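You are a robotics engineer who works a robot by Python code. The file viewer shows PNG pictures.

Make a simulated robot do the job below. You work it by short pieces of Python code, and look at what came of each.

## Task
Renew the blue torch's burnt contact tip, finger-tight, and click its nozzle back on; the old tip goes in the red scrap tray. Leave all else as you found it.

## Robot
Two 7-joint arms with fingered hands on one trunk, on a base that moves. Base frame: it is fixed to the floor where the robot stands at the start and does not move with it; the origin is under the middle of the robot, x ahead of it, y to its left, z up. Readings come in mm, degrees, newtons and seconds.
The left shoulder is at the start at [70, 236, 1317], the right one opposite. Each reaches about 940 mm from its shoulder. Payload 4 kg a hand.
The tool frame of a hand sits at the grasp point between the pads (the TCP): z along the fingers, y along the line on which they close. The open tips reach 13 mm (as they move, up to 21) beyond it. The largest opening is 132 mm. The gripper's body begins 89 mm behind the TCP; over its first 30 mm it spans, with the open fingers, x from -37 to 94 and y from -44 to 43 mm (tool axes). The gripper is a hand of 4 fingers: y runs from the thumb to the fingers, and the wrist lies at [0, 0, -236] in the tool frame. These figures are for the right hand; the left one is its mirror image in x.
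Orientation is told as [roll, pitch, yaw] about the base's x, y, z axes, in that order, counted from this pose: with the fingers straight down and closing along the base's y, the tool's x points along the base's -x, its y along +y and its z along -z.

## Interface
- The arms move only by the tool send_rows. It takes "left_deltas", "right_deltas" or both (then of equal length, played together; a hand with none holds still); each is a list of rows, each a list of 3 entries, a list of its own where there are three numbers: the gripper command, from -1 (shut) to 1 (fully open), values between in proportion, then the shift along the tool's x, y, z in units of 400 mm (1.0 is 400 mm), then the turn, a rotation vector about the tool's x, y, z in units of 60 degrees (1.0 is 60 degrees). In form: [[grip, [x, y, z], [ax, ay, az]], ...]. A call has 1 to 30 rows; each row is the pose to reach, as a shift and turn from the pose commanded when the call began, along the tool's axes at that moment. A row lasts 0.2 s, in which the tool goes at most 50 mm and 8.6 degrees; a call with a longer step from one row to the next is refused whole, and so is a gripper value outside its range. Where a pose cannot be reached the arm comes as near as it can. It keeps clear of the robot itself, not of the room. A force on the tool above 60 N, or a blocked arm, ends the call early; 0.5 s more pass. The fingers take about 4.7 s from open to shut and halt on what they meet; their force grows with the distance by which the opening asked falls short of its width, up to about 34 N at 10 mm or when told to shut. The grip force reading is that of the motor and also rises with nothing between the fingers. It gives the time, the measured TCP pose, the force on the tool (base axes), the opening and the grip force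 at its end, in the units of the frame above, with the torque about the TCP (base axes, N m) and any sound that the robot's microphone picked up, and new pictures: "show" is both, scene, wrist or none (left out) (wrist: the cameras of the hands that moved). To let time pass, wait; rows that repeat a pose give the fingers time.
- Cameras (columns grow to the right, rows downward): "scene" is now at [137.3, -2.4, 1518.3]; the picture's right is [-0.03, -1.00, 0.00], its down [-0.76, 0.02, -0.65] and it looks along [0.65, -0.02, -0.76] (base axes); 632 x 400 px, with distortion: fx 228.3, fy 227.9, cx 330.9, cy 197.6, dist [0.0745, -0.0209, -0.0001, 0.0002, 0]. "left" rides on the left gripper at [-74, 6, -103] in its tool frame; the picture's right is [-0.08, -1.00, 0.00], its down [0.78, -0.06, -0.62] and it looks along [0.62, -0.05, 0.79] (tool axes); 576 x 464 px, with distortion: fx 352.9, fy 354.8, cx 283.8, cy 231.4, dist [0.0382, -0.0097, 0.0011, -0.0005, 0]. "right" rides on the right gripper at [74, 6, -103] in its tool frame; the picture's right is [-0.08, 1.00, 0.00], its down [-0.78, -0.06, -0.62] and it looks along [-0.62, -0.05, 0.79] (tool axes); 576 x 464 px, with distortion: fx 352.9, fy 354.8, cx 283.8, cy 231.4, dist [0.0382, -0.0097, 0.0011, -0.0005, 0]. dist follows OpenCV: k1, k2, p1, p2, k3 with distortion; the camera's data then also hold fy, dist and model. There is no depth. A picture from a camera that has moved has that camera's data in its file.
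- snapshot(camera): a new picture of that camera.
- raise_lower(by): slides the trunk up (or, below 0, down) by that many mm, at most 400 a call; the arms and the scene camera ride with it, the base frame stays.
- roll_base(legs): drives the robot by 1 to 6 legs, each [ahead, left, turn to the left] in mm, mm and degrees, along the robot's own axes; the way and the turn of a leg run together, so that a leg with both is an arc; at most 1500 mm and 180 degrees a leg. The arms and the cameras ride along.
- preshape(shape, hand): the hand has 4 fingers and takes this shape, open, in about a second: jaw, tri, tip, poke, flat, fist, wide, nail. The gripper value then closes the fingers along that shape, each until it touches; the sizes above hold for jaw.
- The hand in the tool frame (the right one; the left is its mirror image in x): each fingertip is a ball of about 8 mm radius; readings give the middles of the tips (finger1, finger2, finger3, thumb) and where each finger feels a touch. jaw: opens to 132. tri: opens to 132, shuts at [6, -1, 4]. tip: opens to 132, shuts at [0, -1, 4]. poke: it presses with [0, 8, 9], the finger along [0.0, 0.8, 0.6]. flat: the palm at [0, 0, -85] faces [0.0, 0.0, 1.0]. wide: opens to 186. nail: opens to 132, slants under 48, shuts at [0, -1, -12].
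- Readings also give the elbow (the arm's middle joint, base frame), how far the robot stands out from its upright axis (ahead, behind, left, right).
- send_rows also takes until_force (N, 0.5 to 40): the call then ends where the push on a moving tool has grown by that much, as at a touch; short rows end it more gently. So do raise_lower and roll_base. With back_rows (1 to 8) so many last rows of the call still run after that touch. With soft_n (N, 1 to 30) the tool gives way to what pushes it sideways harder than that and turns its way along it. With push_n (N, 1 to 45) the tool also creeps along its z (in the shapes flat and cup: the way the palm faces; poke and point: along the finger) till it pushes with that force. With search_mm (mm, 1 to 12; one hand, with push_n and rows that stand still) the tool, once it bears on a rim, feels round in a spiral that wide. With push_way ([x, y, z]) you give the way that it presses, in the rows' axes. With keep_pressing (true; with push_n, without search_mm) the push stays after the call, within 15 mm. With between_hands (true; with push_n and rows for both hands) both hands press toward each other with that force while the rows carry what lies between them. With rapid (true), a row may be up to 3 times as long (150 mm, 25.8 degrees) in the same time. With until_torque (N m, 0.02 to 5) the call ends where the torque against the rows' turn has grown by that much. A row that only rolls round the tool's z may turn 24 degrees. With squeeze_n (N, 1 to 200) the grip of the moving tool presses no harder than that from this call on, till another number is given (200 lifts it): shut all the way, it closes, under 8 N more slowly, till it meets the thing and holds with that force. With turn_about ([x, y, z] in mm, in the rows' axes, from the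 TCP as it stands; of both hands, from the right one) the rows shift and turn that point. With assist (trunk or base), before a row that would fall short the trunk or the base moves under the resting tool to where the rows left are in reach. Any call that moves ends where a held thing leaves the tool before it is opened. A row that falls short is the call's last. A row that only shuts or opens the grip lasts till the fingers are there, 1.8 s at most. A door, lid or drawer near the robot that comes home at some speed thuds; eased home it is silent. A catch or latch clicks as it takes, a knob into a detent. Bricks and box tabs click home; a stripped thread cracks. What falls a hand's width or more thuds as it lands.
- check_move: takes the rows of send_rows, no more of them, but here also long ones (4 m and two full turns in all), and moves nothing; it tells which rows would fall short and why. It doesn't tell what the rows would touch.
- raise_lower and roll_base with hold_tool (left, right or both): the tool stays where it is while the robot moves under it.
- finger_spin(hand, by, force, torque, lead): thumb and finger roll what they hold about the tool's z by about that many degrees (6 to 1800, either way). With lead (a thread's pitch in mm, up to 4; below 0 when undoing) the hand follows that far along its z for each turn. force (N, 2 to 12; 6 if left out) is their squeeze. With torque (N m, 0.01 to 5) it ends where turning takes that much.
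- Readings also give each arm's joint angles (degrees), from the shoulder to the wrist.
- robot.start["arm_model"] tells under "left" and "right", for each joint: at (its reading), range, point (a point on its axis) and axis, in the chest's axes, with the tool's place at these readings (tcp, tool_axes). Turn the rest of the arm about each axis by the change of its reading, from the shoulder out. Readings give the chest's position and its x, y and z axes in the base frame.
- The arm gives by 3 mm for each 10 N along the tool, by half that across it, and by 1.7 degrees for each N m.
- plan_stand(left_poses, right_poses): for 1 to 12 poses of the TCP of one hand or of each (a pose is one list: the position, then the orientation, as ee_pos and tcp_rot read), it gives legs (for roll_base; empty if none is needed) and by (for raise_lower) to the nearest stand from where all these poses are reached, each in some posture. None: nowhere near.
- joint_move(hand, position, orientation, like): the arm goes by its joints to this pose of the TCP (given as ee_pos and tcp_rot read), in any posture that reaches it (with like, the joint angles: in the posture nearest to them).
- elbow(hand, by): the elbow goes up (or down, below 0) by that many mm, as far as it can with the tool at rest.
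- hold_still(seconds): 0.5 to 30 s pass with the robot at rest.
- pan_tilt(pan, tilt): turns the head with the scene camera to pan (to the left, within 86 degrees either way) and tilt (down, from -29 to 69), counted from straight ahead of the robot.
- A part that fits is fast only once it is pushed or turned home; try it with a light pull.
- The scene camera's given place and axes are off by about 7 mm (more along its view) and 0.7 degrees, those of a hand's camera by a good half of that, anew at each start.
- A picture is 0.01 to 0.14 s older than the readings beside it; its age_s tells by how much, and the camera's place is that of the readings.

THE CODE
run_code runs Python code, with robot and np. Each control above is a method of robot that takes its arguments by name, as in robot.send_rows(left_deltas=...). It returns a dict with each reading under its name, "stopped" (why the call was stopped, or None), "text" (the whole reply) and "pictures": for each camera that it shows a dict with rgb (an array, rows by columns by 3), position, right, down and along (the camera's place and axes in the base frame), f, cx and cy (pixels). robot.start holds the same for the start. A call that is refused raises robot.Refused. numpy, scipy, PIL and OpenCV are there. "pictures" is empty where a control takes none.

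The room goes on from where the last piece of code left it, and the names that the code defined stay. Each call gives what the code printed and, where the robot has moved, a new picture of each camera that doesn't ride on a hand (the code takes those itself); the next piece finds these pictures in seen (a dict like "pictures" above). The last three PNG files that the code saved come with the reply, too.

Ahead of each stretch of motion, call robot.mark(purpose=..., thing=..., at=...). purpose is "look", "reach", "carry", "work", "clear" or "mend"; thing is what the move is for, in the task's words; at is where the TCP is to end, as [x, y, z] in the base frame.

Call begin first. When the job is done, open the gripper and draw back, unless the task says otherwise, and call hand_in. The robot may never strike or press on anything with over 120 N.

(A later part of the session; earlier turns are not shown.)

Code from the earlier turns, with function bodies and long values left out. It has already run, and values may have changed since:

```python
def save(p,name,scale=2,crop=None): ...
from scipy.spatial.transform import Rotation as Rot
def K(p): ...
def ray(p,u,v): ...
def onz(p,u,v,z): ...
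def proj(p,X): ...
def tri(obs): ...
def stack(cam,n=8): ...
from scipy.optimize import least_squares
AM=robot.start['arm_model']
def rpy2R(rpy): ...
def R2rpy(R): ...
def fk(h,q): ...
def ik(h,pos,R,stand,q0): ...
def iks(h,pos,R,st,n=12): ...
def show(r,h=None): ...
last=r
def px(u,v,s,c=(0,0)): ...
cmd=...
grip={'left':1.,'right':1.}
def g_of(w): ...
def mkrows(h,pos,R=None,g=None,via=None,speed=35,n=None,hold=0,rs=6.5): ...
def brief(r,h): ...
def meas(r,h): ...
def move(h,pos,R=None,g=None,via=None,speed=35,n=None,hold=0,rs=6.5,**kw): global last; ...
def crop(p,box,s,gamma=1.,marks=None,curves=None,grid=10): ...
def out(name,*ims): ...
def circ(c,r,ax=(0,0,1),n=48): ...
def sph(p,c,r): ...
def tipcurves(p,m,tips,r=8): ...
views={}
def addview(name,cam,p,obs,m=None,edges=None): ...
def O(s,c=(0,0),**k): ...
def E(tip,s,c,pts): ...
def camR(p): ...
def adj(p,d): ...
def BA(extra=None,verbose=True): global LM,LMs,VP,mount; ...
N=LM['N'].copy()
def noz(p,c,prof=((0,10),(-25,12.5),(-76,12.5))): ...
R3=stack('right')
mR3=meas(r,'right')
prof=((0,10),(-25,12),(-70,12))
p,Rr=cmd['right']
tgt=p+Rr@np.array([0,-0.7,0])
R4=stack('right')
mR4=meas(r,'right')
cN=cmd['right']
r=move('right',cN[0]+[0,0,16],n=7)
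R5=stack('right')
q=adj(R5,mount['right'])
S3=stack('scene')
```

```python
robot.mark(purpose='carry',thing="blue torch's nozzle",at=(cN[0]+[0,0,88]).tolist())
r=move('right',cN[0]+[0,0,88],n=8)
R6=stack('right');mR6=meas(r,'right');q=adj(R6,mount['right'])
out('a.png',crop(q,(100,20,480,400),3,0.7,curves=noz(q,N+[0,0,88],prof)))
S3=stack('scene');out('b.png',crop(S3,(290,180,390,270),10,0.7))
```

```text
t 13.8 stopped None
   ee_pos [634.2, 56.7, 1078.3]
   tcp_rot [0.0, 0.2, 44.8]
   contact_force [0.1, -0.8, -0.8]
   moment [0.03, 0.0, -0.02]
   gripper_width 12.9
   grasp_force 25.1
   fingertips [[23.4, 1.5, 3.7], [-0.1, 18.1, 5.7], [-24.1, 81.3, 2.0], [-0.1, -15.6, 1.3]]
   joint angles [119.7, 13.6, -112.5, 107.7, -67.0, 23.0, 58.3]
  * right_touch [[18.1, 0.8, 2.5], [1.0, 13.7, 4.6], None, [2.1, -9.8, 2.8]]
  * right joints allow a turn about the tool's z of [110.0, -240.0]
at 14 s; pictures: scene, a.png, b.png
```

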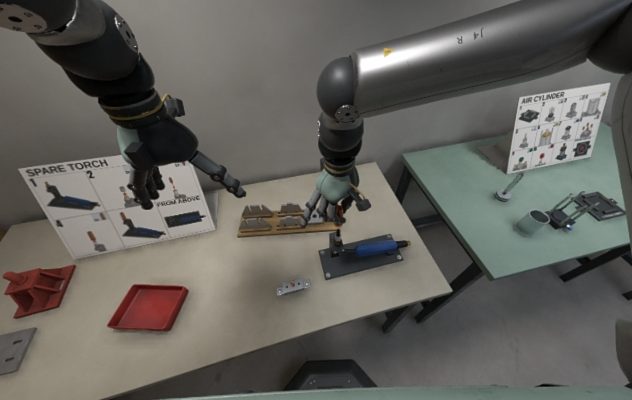

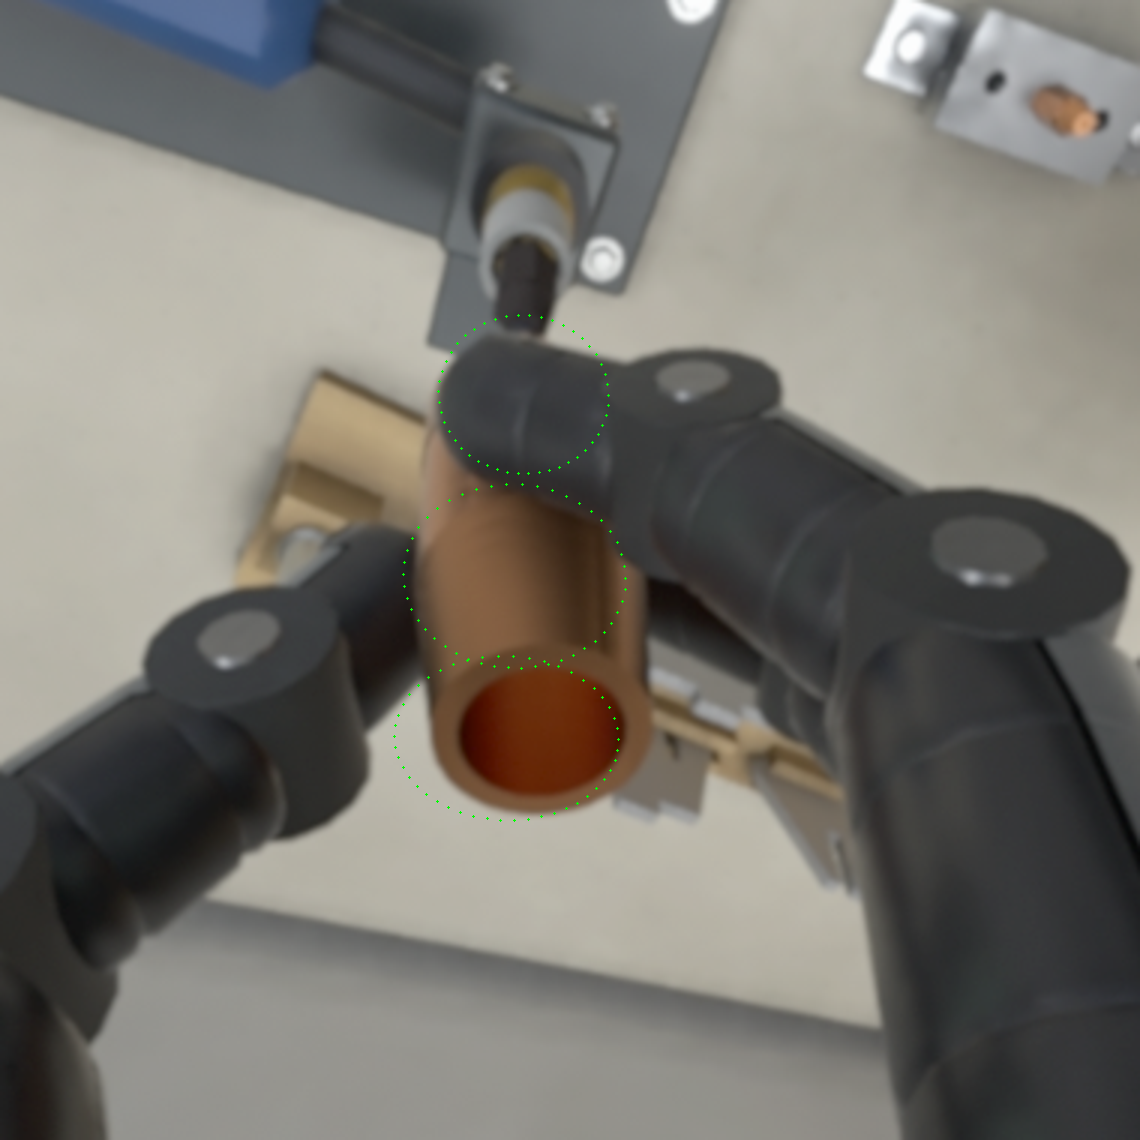

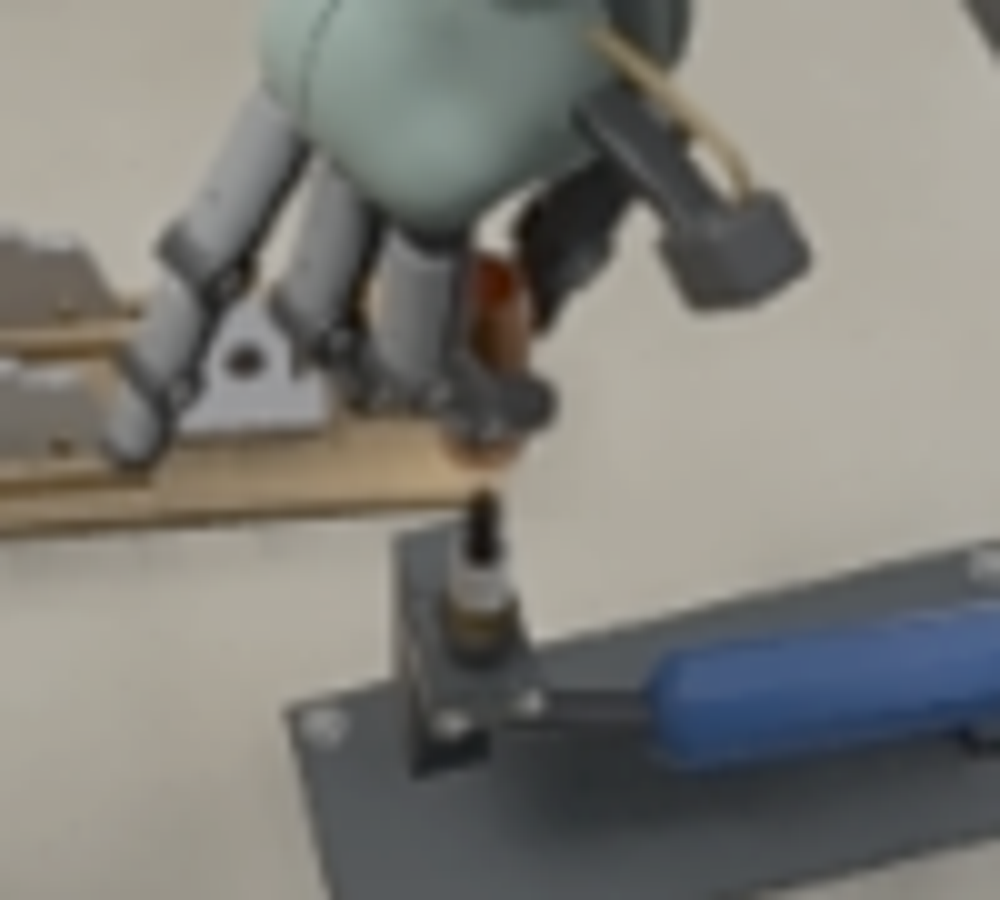

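```python
addview('R6','right',R6,O(3,(100,20),CS1=(499,78),CS2=(601,115),hR=(994,82),HR=(911,46),LB=(603,260),BFR=(322,372),NT=(1085,123)),mR6)
tgt=[556,-100,1042];RP=rpy2R([0,0,65])
rows,_,_=mkrows('right',tgt,RP,via=[[590,-40,1085]])
c=robot.check_move(right_deltas=rows);print(c['text'])
if 'every row is in reach' in c['text']:
    robot.mark(purpose='carry',thing="blue torch's nozzle",at=tgt)
    r=move('right',tgt,RP,via=[[590,-40,1085]])
    R7=stack('right');mR7=meas(r,'right');q=adj(R7,mount['right'])
    out('a.png',crop(q,(0,0,576,464),2,0.7,curves=noz(q,N,prof)))
    out('b.png',crop(q,(210,220,370,420),6,0.7))
```

```text
every row is in reach
right fingertips at the last pose, as now bent (base frame): [[544.0, -121.0, 1039.0], [538.0, -93.0, 1038.0], [490.0, -45.0, 1041.0], [569.0, -107.0, 1041.0]]
t 16.0 stopped None
   ee_pos [553.8, -100.1, 1041.3]
   tcp_rot [-0.1, 0.0, 64.9]
   contact_force [0.5, -0.5, -2.6]
   moment [-0.02, 0.02, -0.04]
   gripper_width 13.2
   grasp_force 24.9
   fingertips [[23.4, 1.5, 3.7], [-0.1, 18.1, 5.7], [-24.1, 81.3, 2.0], [-0.1, -15.6, 1.3]]
   joint angles [122.9, 38.0, -119.3, 139.3, -66.0, 10.7, 42.2]
  * right_touch [[18.1, 1.7, 1.9], [0.8, 13.2, 4.3], None, [2.1, -10.5, 2.6]]
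  * right joints allow a turn about the tool's z of [130.0, -210.0]
at 16 s; pictures: scene, a.png, b.png
```

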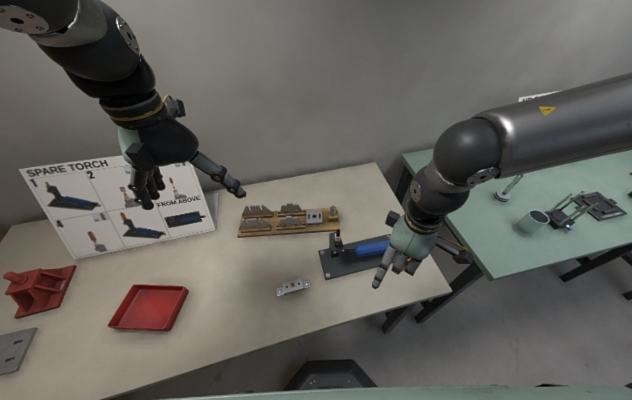

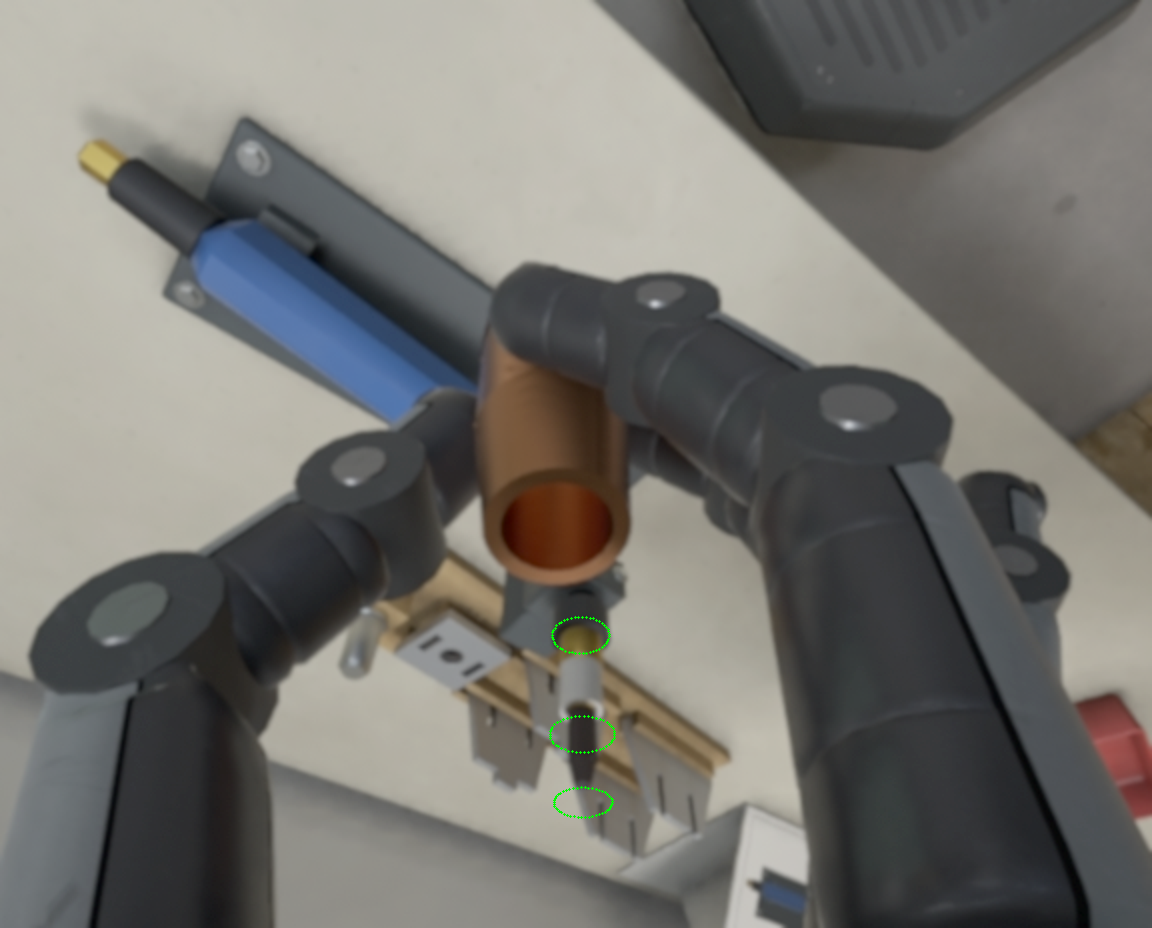

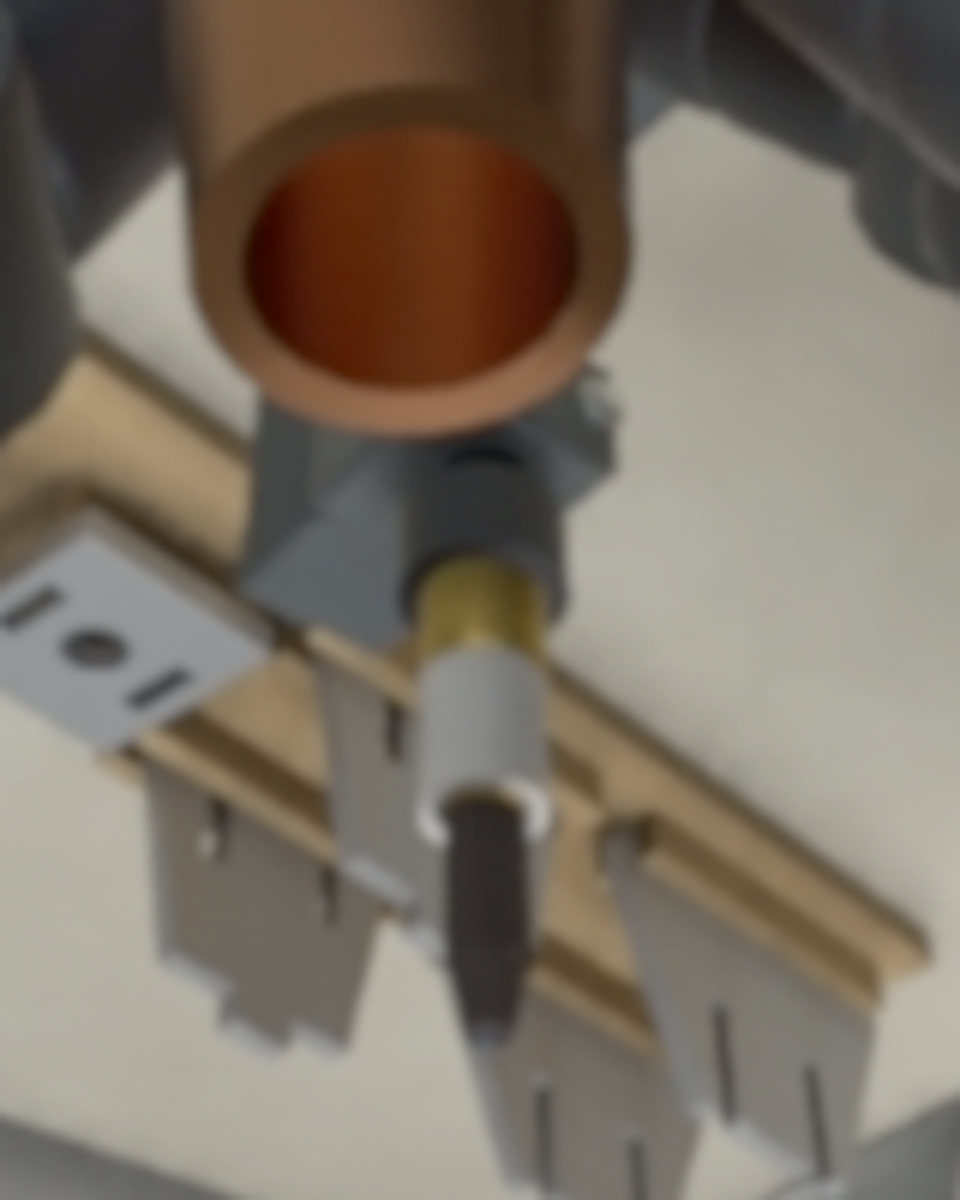

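```python
addview('R7','right',R7,{**O(2,RF=(253,158),RB=(188,294),PRF=(243,119),PIN=(354,667)),**O(6,(210,220),SQ=(95,649),D=(484,812),OT=(487,1036))},mR7)
views['R6']['obs'].update(O(3,(100,20),D=(526,264)))
views['R3']['obs'].update(O(3.5,(100,60),OT=(573,692)))
views['R2']['obs'].update(O(4,(100,60),OT=(695,363)))
views['R1']['obs'].update(O(8,(410,10),OT=(912,763)))
views['L1']['obs'].update(O(2,NT=(768,141)))
BA()
N=LM['N'].copy()
def axz(p,c,u,v):
    o,d=ray(p,u,v);t=((np.array(c[:2])-o[:2])@d[:2])/(d[:2]@d[:2]);return o+t*d
for n,uv in dict(seat=(485,602),difbot=(483,680),diftop=(484,812),taper=(488,960),top=(487,1036),l=(446,900),r=(529,900),dl=(418,812),dr=(550,812)).items(): print(n,axz(VP['R7'],N,*px(*uv,6,(210,220))))
out('a.png',crop(R7,(260,300,320,410),11,0.5),crop(R6,(420,30,490,90),11,0.8))
st=(170.8,0.1,10,1316.3)
for pos in ([629,51,1055],[629,51,1000],[534,175,840],[430,550,840]):
    print(*ik('left',pos,rpy2R([0,0,35]),st,np.array([105,10,-110,95,-62,15,-70])))
```

```text
R0 {'RF': 0.7, 'HR': 0.2, 'T1': 0.2, 'T2': 0.3, 'PRF': 0.3}
   edges [-0.13  0.06  0.18 -0.07  0.11 -0.53  0.49  0.07  0.16 -0.65]
R1 {'RF': 0.2, 'RB': 0.2, 'PIN': 0.3, 'CS1': 0.6, 'CS2': 0.3, 'T2': 0.2, 'PRF': 0.1, 'BFR': 0.1, 'N': 0.3, 'OT': 0.2}
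R2 {'LF': 0.1, 'RB': 0.1, 'LB': 0.1, 'HR': 0.8, 'HL': 0.2, 'hR': 0.4, 'PIN': 0.4, 'SQ': 0.2, 'CS1': 0.3, 'CS2': 0.4, 'BFR': 0.4, 'N': 0.3, 'NT': 0.2, 'OT': 0.1}
   edges [-0.01  0.35  0.93  0.06  0.09 -0.04  0.03 -0.43  0.4 ]
L0 {'TR': 0.0}
   edges [-0.3  -0.09  0.31  0.04  0.15 -0.08 -0.11 -0.02 -0.12 -0.53]
L1 {'LF': 0.2, 'HR': 0.5, 'HL': 0.1, 'hR': 0.2, 'hL': 0.3, 'TR': 0.0, 'NT': 0.2}
S1 {'LF': 0.3, 'LB': 0.2, 'RB': 0.3, 'RF': 0.2, 'HR': 0.6, 'HL': 0.3, 'hR': 0.2, 'hL': 0.4, 'N': 0.2, 'SQ': 0.4, 'CS1': 0.2, 'CS2': 0.2, 'PRF': 0.3, 'T1': 0.2, 'T2': 0.1}
S0 {'LF': 0.2, 'LB': 0.0, 'HR': 0.4, 'HL': 0.4, 'hR': 0.0, 'hL': 0.3, 'N': 0.1, 'SQ': 0.3, 'T1': 0.5, 'T2': 0.4}
R3 {'N': 0.3, 'CS1': 0.1, 'CS2': 0.6, 'hR': 0.6, 'HR': 1.1, 'OT': 0.3}
R6 {'CS1': 0.3, 'CS2': 0.3, 'hR': 0.5, 'HR': 0.3, 'LB': 0.2, 'BFR': 0.3, 'NT': 0.4, 'D': 0.0}
R7 {'RF': 0.5, 'RB': 0.2, 'PRF': 0.3, 'PIN': 0.6, 'SQ': 0.3, 'D': 0.0, 'OT': 0.4}
scene [-3.02 -4.09 -9.75 -0.08  0.2   0.07] +- [3.02 2.8  2.94 0.23 0.24 0.22]
left [ 1.7   1.41  5.01 -0.15  0.21  0.08] +- [1.02 0.85 1.15 0.24 0.25 0.24]
right [ 3.25 -1.46  3.28 -0.1   0.25 -0.14] +- [0.59 0.58 0.95 0.17 0.18 0.18]
BFR [759.03  56.33 804.27] [2.27 1.47 4.01]
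CS1 [620.6   34.79 918.14] [0.88 0.88 2.02]
CS2 [610.92  56.63 919.86] [0.86 0.96 2.12]
D [628.93  51.18 986.13] [0.86 0.91 1.5 ]
HL [517.27 213.63 805.1 ] [1.17 1.39 2.39]
HR [550.51 135.95 806.3 ] [1.05 1.2  2.25]
LB [658.43 105.82 811.34] [1.57 1.5  4.38]
LF [583.82  73.98 810.99] [1.08 1.11 2.64]
N [ 628.63   51.29 1020.54] [0.86 0.9  1.37]
NT [533.61 174.95 848.29] [1.03 1.23 2.04]
OT [ 629.4    51.74 1014.91] [0.84 0.89 1.37]
PIN [800.75  86.84 881.59] [2.02 1.55 2.54]
PRF [ 674.32 -166.31  806.7 ] [1.59 1.21 2.81]
RB [ 754.37 -121.22  810.8 ] [1.69 1.24 2.41]
RF [ 680.01 -153.09  810.  ] [1.59 1.19 2.81]
SQ [786.66 155.44 835.13] [2.22 1.9  3.02]
T1 [ 596.89 -305.7   802.89] [ 5.41  4.18 10.41]
T2 [1164.13  -66.27  801.85] [9.81 2.2  6.62]
TR [379.47 476.58 831.35] [3.89 3.37 8.36]
hL [526.83 191.51 822.8 ] [1.18 1.4  2.82]
hR [540.87 157.38 822.35] [1.04 1.23 2.17]
R0 [ 0.58 -0.02  0.47 -0.07  0.01  0.12]
R1 [-0.85 -0.19 -0.    0.1   0.03 -0.05]
R2 [-0.07 -0.48 -0.22 -0.07 -0.05 -0.03]
L0 [-0.01  0.01 -0.   -0.   -0.   -0.  ]
L1 [ 0.13  0.2  -0.01 -0.03  0.03  0.01]
S1 [-0.02  0.01 -0.17 -0.    0.01  0.  ]
S0 [-0.1  -0.17  0.04 -0.    0.    0.  ]
R3 [ 0.85  0.11  0.41  0.04  0.02 -0.06]
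R6 [ 0.04  0.32  0.53 -0.11 -0.   -0.01]
R7 [-0.29  0.1  -0.93  0.09  0.02  0.05]
seat [628.35  51.43 953.52]
difbot [628.76  51.21 966.36]
diftop [628.9   51.14 986.16]
taper [ 628.74   51.23 1005.86]
top [ 628.97   51.1  1015.08]
l [633.14  48.76 998.16]
r [624.13  53.56 998.29]
dl [636.19  46.91 986.24]
dr [621.35  54.85 986.45]
[ 119.    4. -116.  102.  -61.   24.  -57.] 0.0 [ 502.  291. 1476.]
[ 111.    3. -117.  101.  -61.   17.  -58.] 0.0 [ 521.  291. 1432.]
[  86.   26. -119.  115.  -63.  -15.  -69.] 0.0 [ 492.  423. 1282.]
[  48.   86.  -77.  107.  -63.  -11. -137.] 0.0 [ 180.  590. 1285.]
at 16 s; pictures: a.png
```

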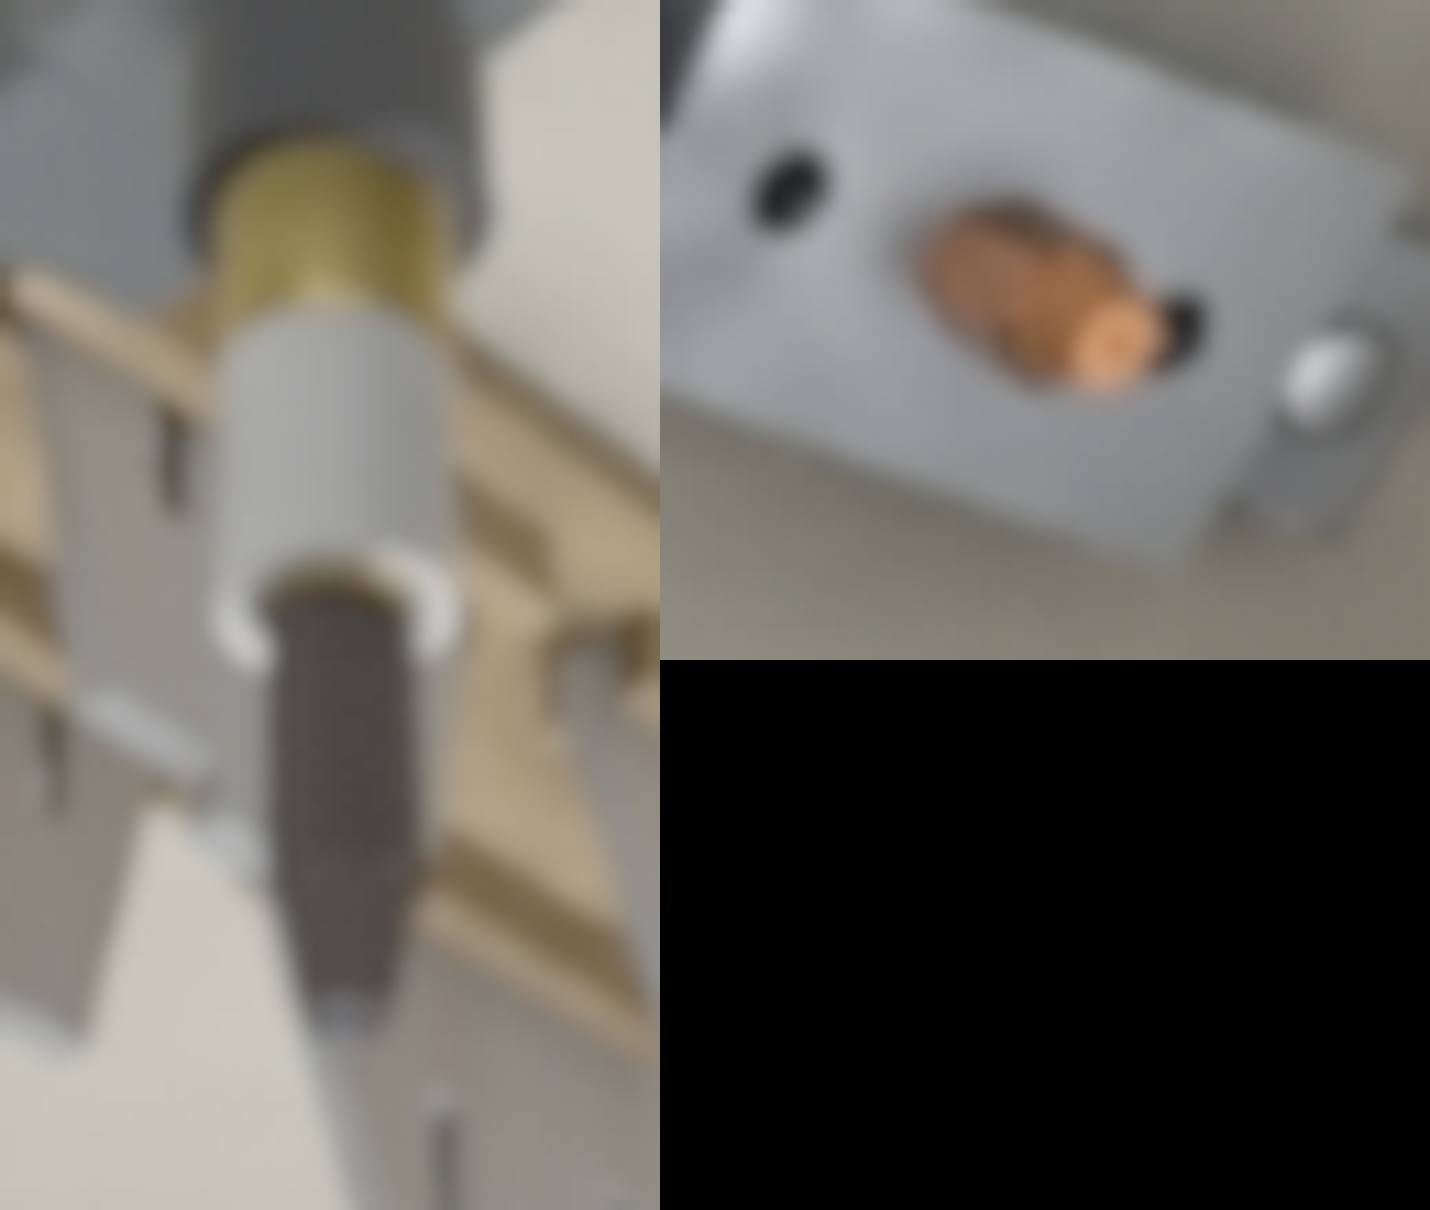

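```python
RL=rpy2R([0,0,40])
rows,_,_=mkrows('left',[629,52,1060],RL,g_of(36),via=[[620,90,1180]])
print(robot.check_move(left_deltas=rows)['text'])
q0=np.array(last['left_joint angles']);q1=ik('left',[629,52,1085],RL,st,np.array([105,10,-110,95,-62,15,-70]))[0];print(q1)
Rc=Rot.from_euler('z',10,degrees=True).as_matrix()
for s in np.linspace(0,1,11):
    a,b,pts=fk('left',q0+s*(q1-q0));print(Rc@a+[175,1,1316],(Rc@b)[:,2],Rc@pts[3]+[175,1,1316])
```

```text
left hand would fall short: row 5, 6, 7, 8, 9, 10, 11, 12 (row 5: joint 2, 5 at its end (1 is at the shoulder); short by 24.0 mm and 2.0 degrees; another posture of the arm reaches the last pose; with assist the robot looks for a place from which the rows are in reach)
left fingertips at the last pose, as now bent (base frame): [[596.0, 123.0, 1055.0], [578.0, 108.0, 1055.0], [561.0, 93.0, 1055.0], [675.0, -7.0, 1057.0]]
[ 123.    4. -115.  103.  -61.   28.  -52.]
[ 545.42  306.35 1210.38] [ 0. -0. -1.] [ 279.41  440.95 1593.11]
[ 548.28  381.74 1237.51] [ 0.18 -0.16 -0.97] [ 197.8   500.03 1553.59]
[ 546.11  423.03 1231.79] [ 0.32 -0.33 -0.89] [ 146.11  546.4  1482.41]
[ 558.71  420.29 1206.15] [ 0.4  -0.51 -0.76] [ 136.94  577.76 1397.34]
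[ 587.85  372.24 1181.18] [ 0.39 -0.68 -0.62] [ 172.11  591.94 1319.93]
[ 618.81  287.61 1169.87] [ 0.28 -0.8  -0.52] [ 242.29  587.12 1269.51]
[ 633.04  184.73 1169.06] [ 0.11 -0.86 -0.5 ] [ 329.8   562.25 1257.86]
[ 623.66   88.59 1163.4 ] [-0.07 -0.81 -0.58] [ 413.71  517.56 1286.44]
[ 603.06   24.76 1139.99] [-0.18 -0.64 -0.75] [ 475.47  454.94 1346.58]
[ 596.38   11.35 1103.82] [-0.16 -0.36 -0.92] [ 503.3   378.05 1422.55]
[ 623.98   51.5  1082.83] [-0.01  0.   -1.  ] [ 494.39  291.97 1496.01]
at 16 s; pictures: scene
```

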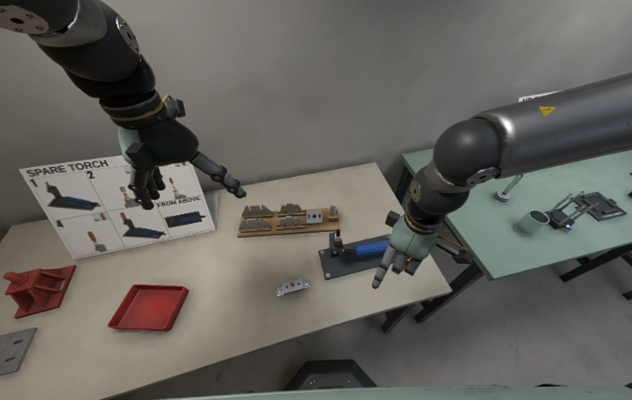

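```python
robot.mark(purpose='reach',thing="burnt contact tip",at=[622,115,1095])
r=robot.preshape(shape='tip',hand='left');brief(r,'left')
q1=ik('left',[622,115,1095],RL,st,np.array([105,10,-110,95,-62,15,-70]))[0];print(q1)
r=robot.joint_move(hand='left',position=[622,115,1095],orientation=[0,0,40],like=q1.tolist());last=r;brief(r,'left')
cmd['left']=(np.array([622.,115,1095]),RL)
L2=stack('left');mL2=meas(r,'left');q=adj(L2,mount['left'])
out('a.png',crop(q,(0,0,576,464),2.5,0.7,marks=proj(q,[LM[k] for k in ('OT','D','LF','LB','HR','NT','CS2')]),curves=tipcurves(q,mL2,r['left_fingertips'])))
```

```text
t 16.9 stopped None
   ee_pos [545.3, 307.4, 1207.4]
   tcp_rot [-0.1, 0.1, 10.2]
   contact_force [-0.1, 0.0, -0.8]
   moment [0.06, 0.01, -0.01]
   gripper_width 132.1
   grasp_force 0.0
   fingertips [[-23.4, 102.2, -11.6], [0.2, 74.0, 5.0], [23.8, 101.9, -12.5], [-0.6, -75.3, 3.2]]
   joint angles [-17.4, 145.9, 35.0, 124.6, -56.8, 43.2, -105.2]
  * right_touch [[16.5, 1.5, 1.8], [0.9, 13.5, 5.5], None, [2.8, -10.7, 3.0]]
[ 125.   14. -117.  109.  -62.   27.  -56.]
Traceback (most recent call last):
  File "code21", line 5, in <module>
    r=robot.joint_move(hand='left',position=[622,115,1095],orientation=[0,0,40],like=q1.tolist());last=r;brief(r,'left')
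Refused: it found no way there; nothing moved
at 17 s; pictures: scene
```

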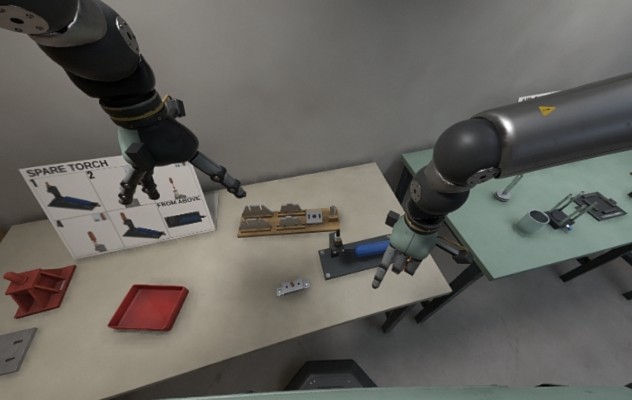

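```python
r=None
for tgt in ([612,150,1110],[600,190,1130],[590,230,1150]):
    q1=ik('left',tgt,RL,st,np.array([105,10,-110,95,-62,15,-70]))[0];print(tgt,q1)
    try:
        robot.mark(purpose='reach',thing="burnt contact tip",at=tgt)
        r=robot.joint_move(hand='left',position=tgt,orientation=[0,0,40],like=q1.tolist());break
    except robot.Refused as e: print(e)
if r:
    last=r;brief(r,'left')
    cmd['left']=(np.array(tgt,float),RL)
    L2=stack('left');mL2=meas(r,'left');q=adj(L2,mount['left'])
    out('a.png',crop(q,(0,0,576,464),2.5,0.7,marks=proj(q,[LM[k] for k in ('OT','D','LF','LB','HR','NT','CS2')]),curves=tipcurves(q,mL2,r['left_fingertips'])))
```

```text
[612, 150, 1110] [ 128.   19. -118.  113.  -63.   28.  -58.]
it found no way there; nothing moved
[600, 190, 1130] [ 132.   26. -119.  117.  -65.   29.  -62.]
it found no way there; nothing moved
[590, 230, 1150] [ 136.   32. -121.  119.  -67.   31.  -67.]
it found no way there; nothing moved
at 17 s; pictures: scene
```

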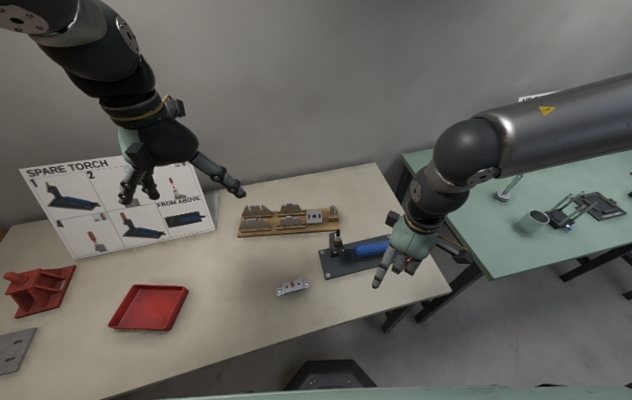

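```python
for tgt in ([622,115,1095],):
    for s in iks('left',tgt,RL,st,25): print(*s)
def chk(h,wps):
    p0,Rr=cmd[h];rows=[[grip[h],(Rr.T@(np.array(p)-p0)/400).tolist(),(np.degrees(Rot.from_matrix(Rr.T@rpy2R(o)).as_rotvec())/60).tolist()] for p,o in wps]
    c=robot.check_move(**{h+'_deltas':rows});print(wps,'\n   ',c['text'].split('\n')[0]);return c
end=([629,52,1060],[0,0,40])
c=chk('left',[end]);print(c.keys())
chk('left',[([560,310,1000],[0,0,20]),([600,150,1040],[0,0,30]),end])
chk('left',[([560,310,900],[0,0,20]),([560,200,900],[0,0,20]),([600,150,1040],[0,0,30]),end])
chk('left',[([570,250,1150],[-25,0,20]),([600,150,1100],[-30,0,30]),end])
chk('left',[([560,280,1170],[-35,0,15]),([600,150,1100],[-40,0,25]),end])
chk('left',[([640,300,1150],[0,0,15]),end]);
```

```text
[ 125.   14. -117.  109.  -62.   27.  -56.] [ 470.  347. 1505.]
[([629, 52, 1060], [0, 0, 40])] 
    left hand would fall short: row 1 (row 1: joint 2, 5 at its end (1 is at the shoulder); short by 179.0 mm and 17.0 degrees; another posture of the arm reaches the last pose; with assist the robot looks for a place from which the rows are in reach)
dict_keys(['stopped', 'text', 'left hand would fall short', 'left fingertips at the last pose, as now bent (base frame)', 'pictures'])
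[([560, 310, 1000], [0, 0, 20]), ([600, 150, 1040], [0, 0, 30]), ([629, 52, 1060], [0, 0, 40])] 
    left hand would fall short: row 2, 3 (row 2: joint 1, 2 at its end (1 is at the shoulder); short by 75.0 mm and 5.0 degrees; another posture of the arm reaches the last pose; with assist the robot looks for a place from which the rows are in reach)
[([560, 310, 900], [0, 0, 20]), ([560, 200, 900], [0, 0, 20]), ([600, 150, 1040], [0, 0, 30]), ([629, 52, 1060], [0, 0, 40])] 
    left hand would fall short: row 2, 3, 4 (row 2: joint 1, 2 at its end (1 is at the shoulder); short by 98.0 mm and 0.0 degrees; another posture of the arm reaches the last pose; with assist the robot looks for a place from which the rows are in reach)
[([570, 250, 1150], [-25, 0, 20]), ([600, 150, 1100], [-30, 0, 30]), ([629, 52, 1060], [0, 0, 40])] 
    left hand would fall short: row 3 (row 3: joint 1, 2 at its end (1 is at the shoulder); short by 69.0 mm and 20.0 degrees; another posture of the arm reaches the last pose; with assist the robot looks for a place from which the rows are in reach)
[([560, 280, 1170], [-35, 0, 15]), ([600, 150, 1100], [-40, 0, 25]), ([629, 52, 1060], [0, 0, 40])] 
    left hand would fall short: row 3 (row 3: joint 1, 2 at its end (1 is at the shoulder); short by 58.0 mm and 22.0 degrees; another posture of the arm reaches the last pose; with assist the robot looks for a place from which the rows are in reach)
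[([640, 300, 1150], [0, 0, 15]), ([629, 52, 1060], [0, 0, 40])] 
    left hand would fall short: row 2 (row 2: joint 2, 5 at its end (1 is at the shoulder); short by 206.0 mm and 20.0 degrees; another posture of the arm reaches the last pose; with assist the robot looks for a place from which the rows are in reach)
at 17 s; pictures: scene
```

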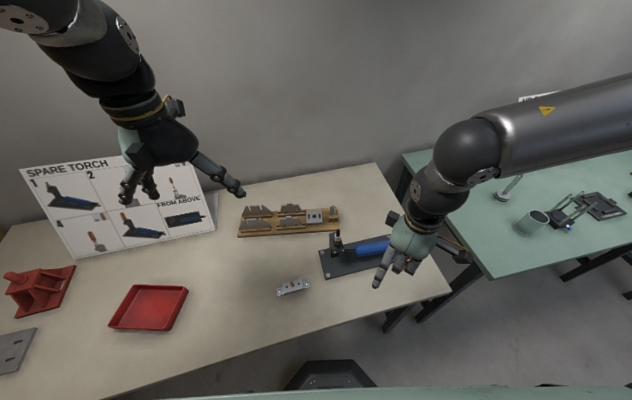

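```python
r=None
for tgt in ([622,115,1095],[629,52,1085],[605,170,1060]):
    try:
        robot.mark(purpose='reach',thing="burnt contact tip",at=tgt)
        r=robot.joint_move(hand='left',position=tgt,orientation=[0,0,40]);break
    except robot.Refused as e: print(tgt,e)
if r:
    last=r;brief(r,'left')
    cmd['left']=(np.array(tgt,float),RL)
    L2=stack('left');mL2=meas(r,'left');q=adj(L2,mount['left'])
    out('a.png',crop(q,(0,0,576,464),2.5,0.7,marks=proj(q,[LM[k] for k in ('OT','D','LF','LB','HR','NT','CS2')]),curves=tipcurves(q,mL2,r['left_fingertips'])))
```

```text
[622, 115, 1095] it found no way there; nothing moved
[629, 52, 1085] it found no way there; nothing moved
[605, 170, 1060] it found no way there; nothing moved
at 17 s; pictures: scene
```

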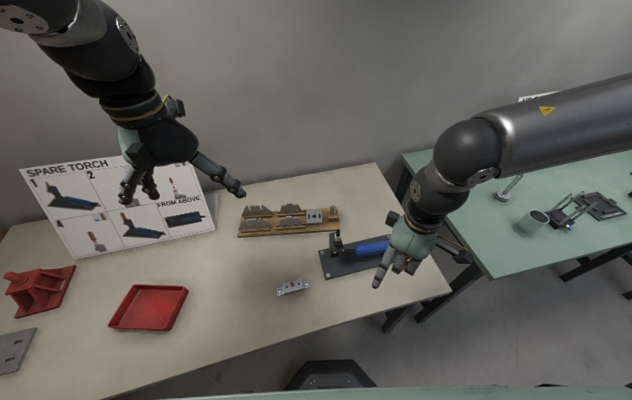

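```python
C0=np.array([175,1,1316.3])
def W(q):
    a,b,pts=fk('left',q);return Rc@a+C0,Rc@b,Rc@pts[3]+C0
A=W(q0)[0];B=np.array([629,52,1085.]);u=(B-A)/np.linalg.norm(B-A)
rg=np.array(AM['left']['range'])
cands=[]
for j2 in (75,60,45):
    def f(q):
        res=[(q[1]-j2)*20]
        for s in np.linspace(0.2,1,5):
            p,R_,el=W(q0+s*(q-q0));d=p-A;t=np.clip(d@u,0,300)
            res+=list((d-t*u)*0.4)+list(np.degrees(R_[:2,2]))
        res.append((R2rpy(R_)[2]-25)*0.5)
        return np.array(res)
    s=least_squares(f,np.array([60,j2,-50,115,-70,30,-80.]),bounds=(rg[:,0]+8,rg[:,1]-8));q=s.x
    p,R_,el=W(q);print(j2,q.round(),p,R2rpy(R_),el,[round(np.degrees(np.arccos(-W(q0+s*(q-q0))[1][2,2]))) for s in np.linspace(0,1,6)])
    cands.append((q,p,R2rpy(R_)))
    print([W(q0+s*(q-q0))[0].round() for s in np.linspace(0,1,6)])
```

```text
code25:17: RuntimeWarning: invalid value encountered in arccos
  p,R_,el=W(q);print(j2,q.round(),p,R2rpy(R_),el,[round(np.degrees(np.arccos(-W(q0+s*(q-q0))[1][2,2]))) for s in np.linspace(0,1,6)])
Traceback (most recent call last):
  File "code25", line 17, in <module>
    p,R_,el=W(q);print(j2,q.round(),p,R2rpy(R_),el,[round(np.degrees(np.arccos(-W(q0+s*(q-q0))[1][2,2]))) for s in np.linspace(0,1,6)])
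                                                    ~~~~~^^^^^^^^^^^^^^^^^^^^^^^^^^^^^^^^^^^^^^^^^^^^^^^^
ValueError: cannot convert float NaN to integer
at 17 s; pictures: none, as the robot has not moved
```

```python
tilt=lambda R_:int(np.degrees(np.arccos(np.clip(-R_[2,2],-1,1))))
cands=[]
for j2 in (75,60,45,30):
    s=least_squares(f,np.array([60,j2,-50,115,-70,30,-80.]),bounds=(rg[:,0]+8,rg[:,1]-8));q=s.x
    p,R_,el=W(q);print(j2,q.round(),p,R2rpy(R_),el,[tilt(W(q0+s*(q-q0))[1]) for s in np.linspace(0,1,6)])
    cands.append((q,p,R2rpy(R_)))
    print([W(q0+s*(q-q0))[0].round().tolist() for s in np.linspace(0,1,6)])
```

```text
75 [ -12.   75.   46.  136.  -76.   27. -119.] [ 524.33  332.72 1193.89] [-45.61 -14.69  24.99] [ 146.86  581.79 1246.32] [0, 10, 19, 29, 38, 47]
[[545.0, 306.0, 1211.0], [541.0, 315.0, 1213.0], [537.0, 323.0, 1212.0], [532.0, 329.0, 1209.0], [528.0, 332.0, 1202.0], [524.0, 333.0, 1194.0]]
60 [  -6.   60.   39.  136.  -76.   24. -129.] [ 539.47  308.26 1191.5 ] [-58.18 -20.88  24.99] [ 154.13  552.24 1159.48] [0, 12, 24, 37, 48, 60]
[[545.0, 306.0, 1211.0], [542.0, 321.0, 1215.0], [539.0, 330.0, 1212.0], [537.0, 332.0, 1206.0], [537.0, 324.0, 1198.0], [539.0, 308.0, 1192.0]]
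45 [127.  45. -99. 136. -76.  20. -72.] [ 549.28  210.05 1165.69] [-9.43 -8.47 25.  ] [ 373.02  501.64 1475.43] [0, 17, 33, 40, 32, 12]
[[545.0, 306.0, 1211.0], [516.0, 418.0, 1239.0], [515.0, 405.0, 1203.0], [545.0, 304.0, 1183.0], [549.0, 206.0, 1176.0], [549.0, 210.0, 1166.0]]
30 [ 136.   30. -109.  136.  -76.   16.  -63.] [ 562.46  219.19 1157.73] [  2.08 -18.34  25.  ] [ 397.22  429.3  1536.3 ] [0, 19, 36, 41, 25, 18]
[[545.0, 306.0, 1211.0], [518.0, 419.0, 1232.0], [529.0, 381.0, 1191.0], [557.0, 251.0, 1176.0], [548.0, 161.0, 1161.0], [562.0, 219.0, 1158.0]]
at 17 s; pictures: none, as the robot has not moved
```

```python
r=None
for q in ([127,45,-99,136,-76,20,-72],[95,50,-75,122,-76,25,-70],[75,62,-55,122,-76,28,-78],[55,72,-35,124,-76,30,-85]):
    p,R_,el=W(np.array(q,float));o=R2rpy(R_);print(q,p,o,tilt(R_))
    try:
        robot.mark(purpose='reach',thing="burnt contact tip",at=p.tolist())
        r=robot.joint_move(hand='left',position=p.tolist(),orientation=o.tolist(),like=q);break
    except robot.Refused as e: print(e)
if r:
    last=r;brief(r,'left')
    cmd['left']=(p,rpy2R(o))
    chk('left',[end])
```

```text
[127, 45, -99, 136, -76, 20, -72] [ 549.02  210.23 1164.63] [-9.4  -8.35 24.81] 12
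it found no way there; nothing moved
[95, 50, -75, 122, -76, 25, -70] [ 575.67  158.36 1149.54] [-23.71  18.14  35.9 ] 29
t 22.4 stopped None
   ee_pos [576.8, 159.3, 1147.8]
   tcp_rot [-23.5, 18.4, 35.8]
   contact_force [-1.1, 0.0, -0.8]
   moment [-0.01, -0.01, -0.01]
   gripper_width 132.1
   grasp_force 0.0
   fingertips [[-23.0, 103.1, -12.3], [0.2, 74.0, 5.0], [23.3, 103.7, -11.7], [0.0, -76.0, 4.2]]
   joint angles [97.6, 50.1, -77.9, 122.2, -74.2, 25.8, -69.6]
  * right_touch [[16.6, 1.9, 2.3], [1.0, 13.0, 4.2], None, [2.5, -11.4, 3.7]]
[([629, 52, 1060], [0, 0, 40])] 
    every row is in reach
at 22 s; pictures: scene
```

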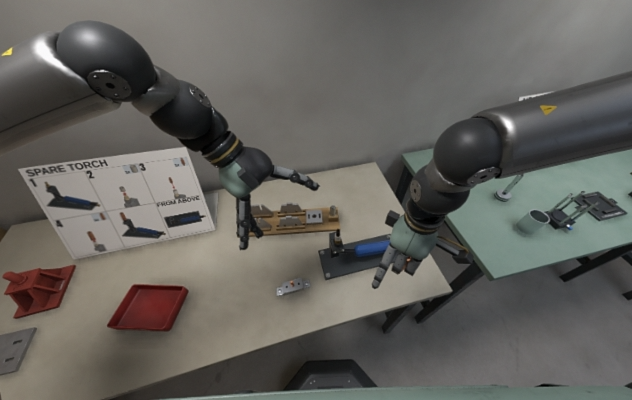

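```python
L2=stack('left');mL2=meas(r,'left');q=adj(L2,mount['left'])
out('b.png',crop(q,(0,0,576,464),2,0.7))
cmd['left']=((cmd['left'][0]+mL2[0])/2,rpy2R((o+np.array(r['left_tcp_rot']))/2))
tgt=np.array([629,51.3,1042])+RL@np.array([0,1,0])
robot.mark(purpose='reach',thing="burnt contact tip",at=tgt.tolist())
r=move('left',tgt,RL,g_of(30),via=[[625,60,1110]],speed=30,rs=5)
L3=stack('left');mL3=meas(r,'left');q=adj(L3,mount['left']);R8=stack('right');tL3=r['left_fingertips']
out('a.png',crop(q,(0,0,576,400),2.5,0.7,marks=proj(q,[LM[k] for k in ('OT','LF','LB','HR','NT','RF')]),curves=tipcurves(q,mL3,r['left_fingertips'])))
q=dict(VP['R7']);q['rgb']=R8['rgb']
out('c.png',crop(q,(190,260,400,464),5,0.7,marks=proj(q,[LM[k] for k in ('OT','SQ')]),curves=tipcurves(q,mL3,r['left_fingertips'])))
```

```text
t 25.1 stopped None
   ee_pos [628.0, 51.1, 1044.4]
   tcp_rot [0.1, -0.2, 40.1]
   contact_force [0.1, -0.4, 0.5]
   moment [0.0, -0.02, -0.01]
   gripper_width 29.2
   grasp_force 0.0
   fingertips [[-23.2, 102.7, -12.8], [-0.1, 22.5, 5.2], [22.4, 102.8, -12.5], [0.2, -25.8, 4.1]]
   joint angles [111.9, 5.8, -108.4, 101.7, -69.9, 17.8, -54.4]
  * right_touch [[17.1, 2.1, 2.6], [0.8, 12.3, 4.6], None, [1.3, -10.6, 2.5]]
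  * left joints allow a turn about the tool's z of [130.0, -230.0]
at 25 s; pictures: scene, b.png, a.png, c.png
```

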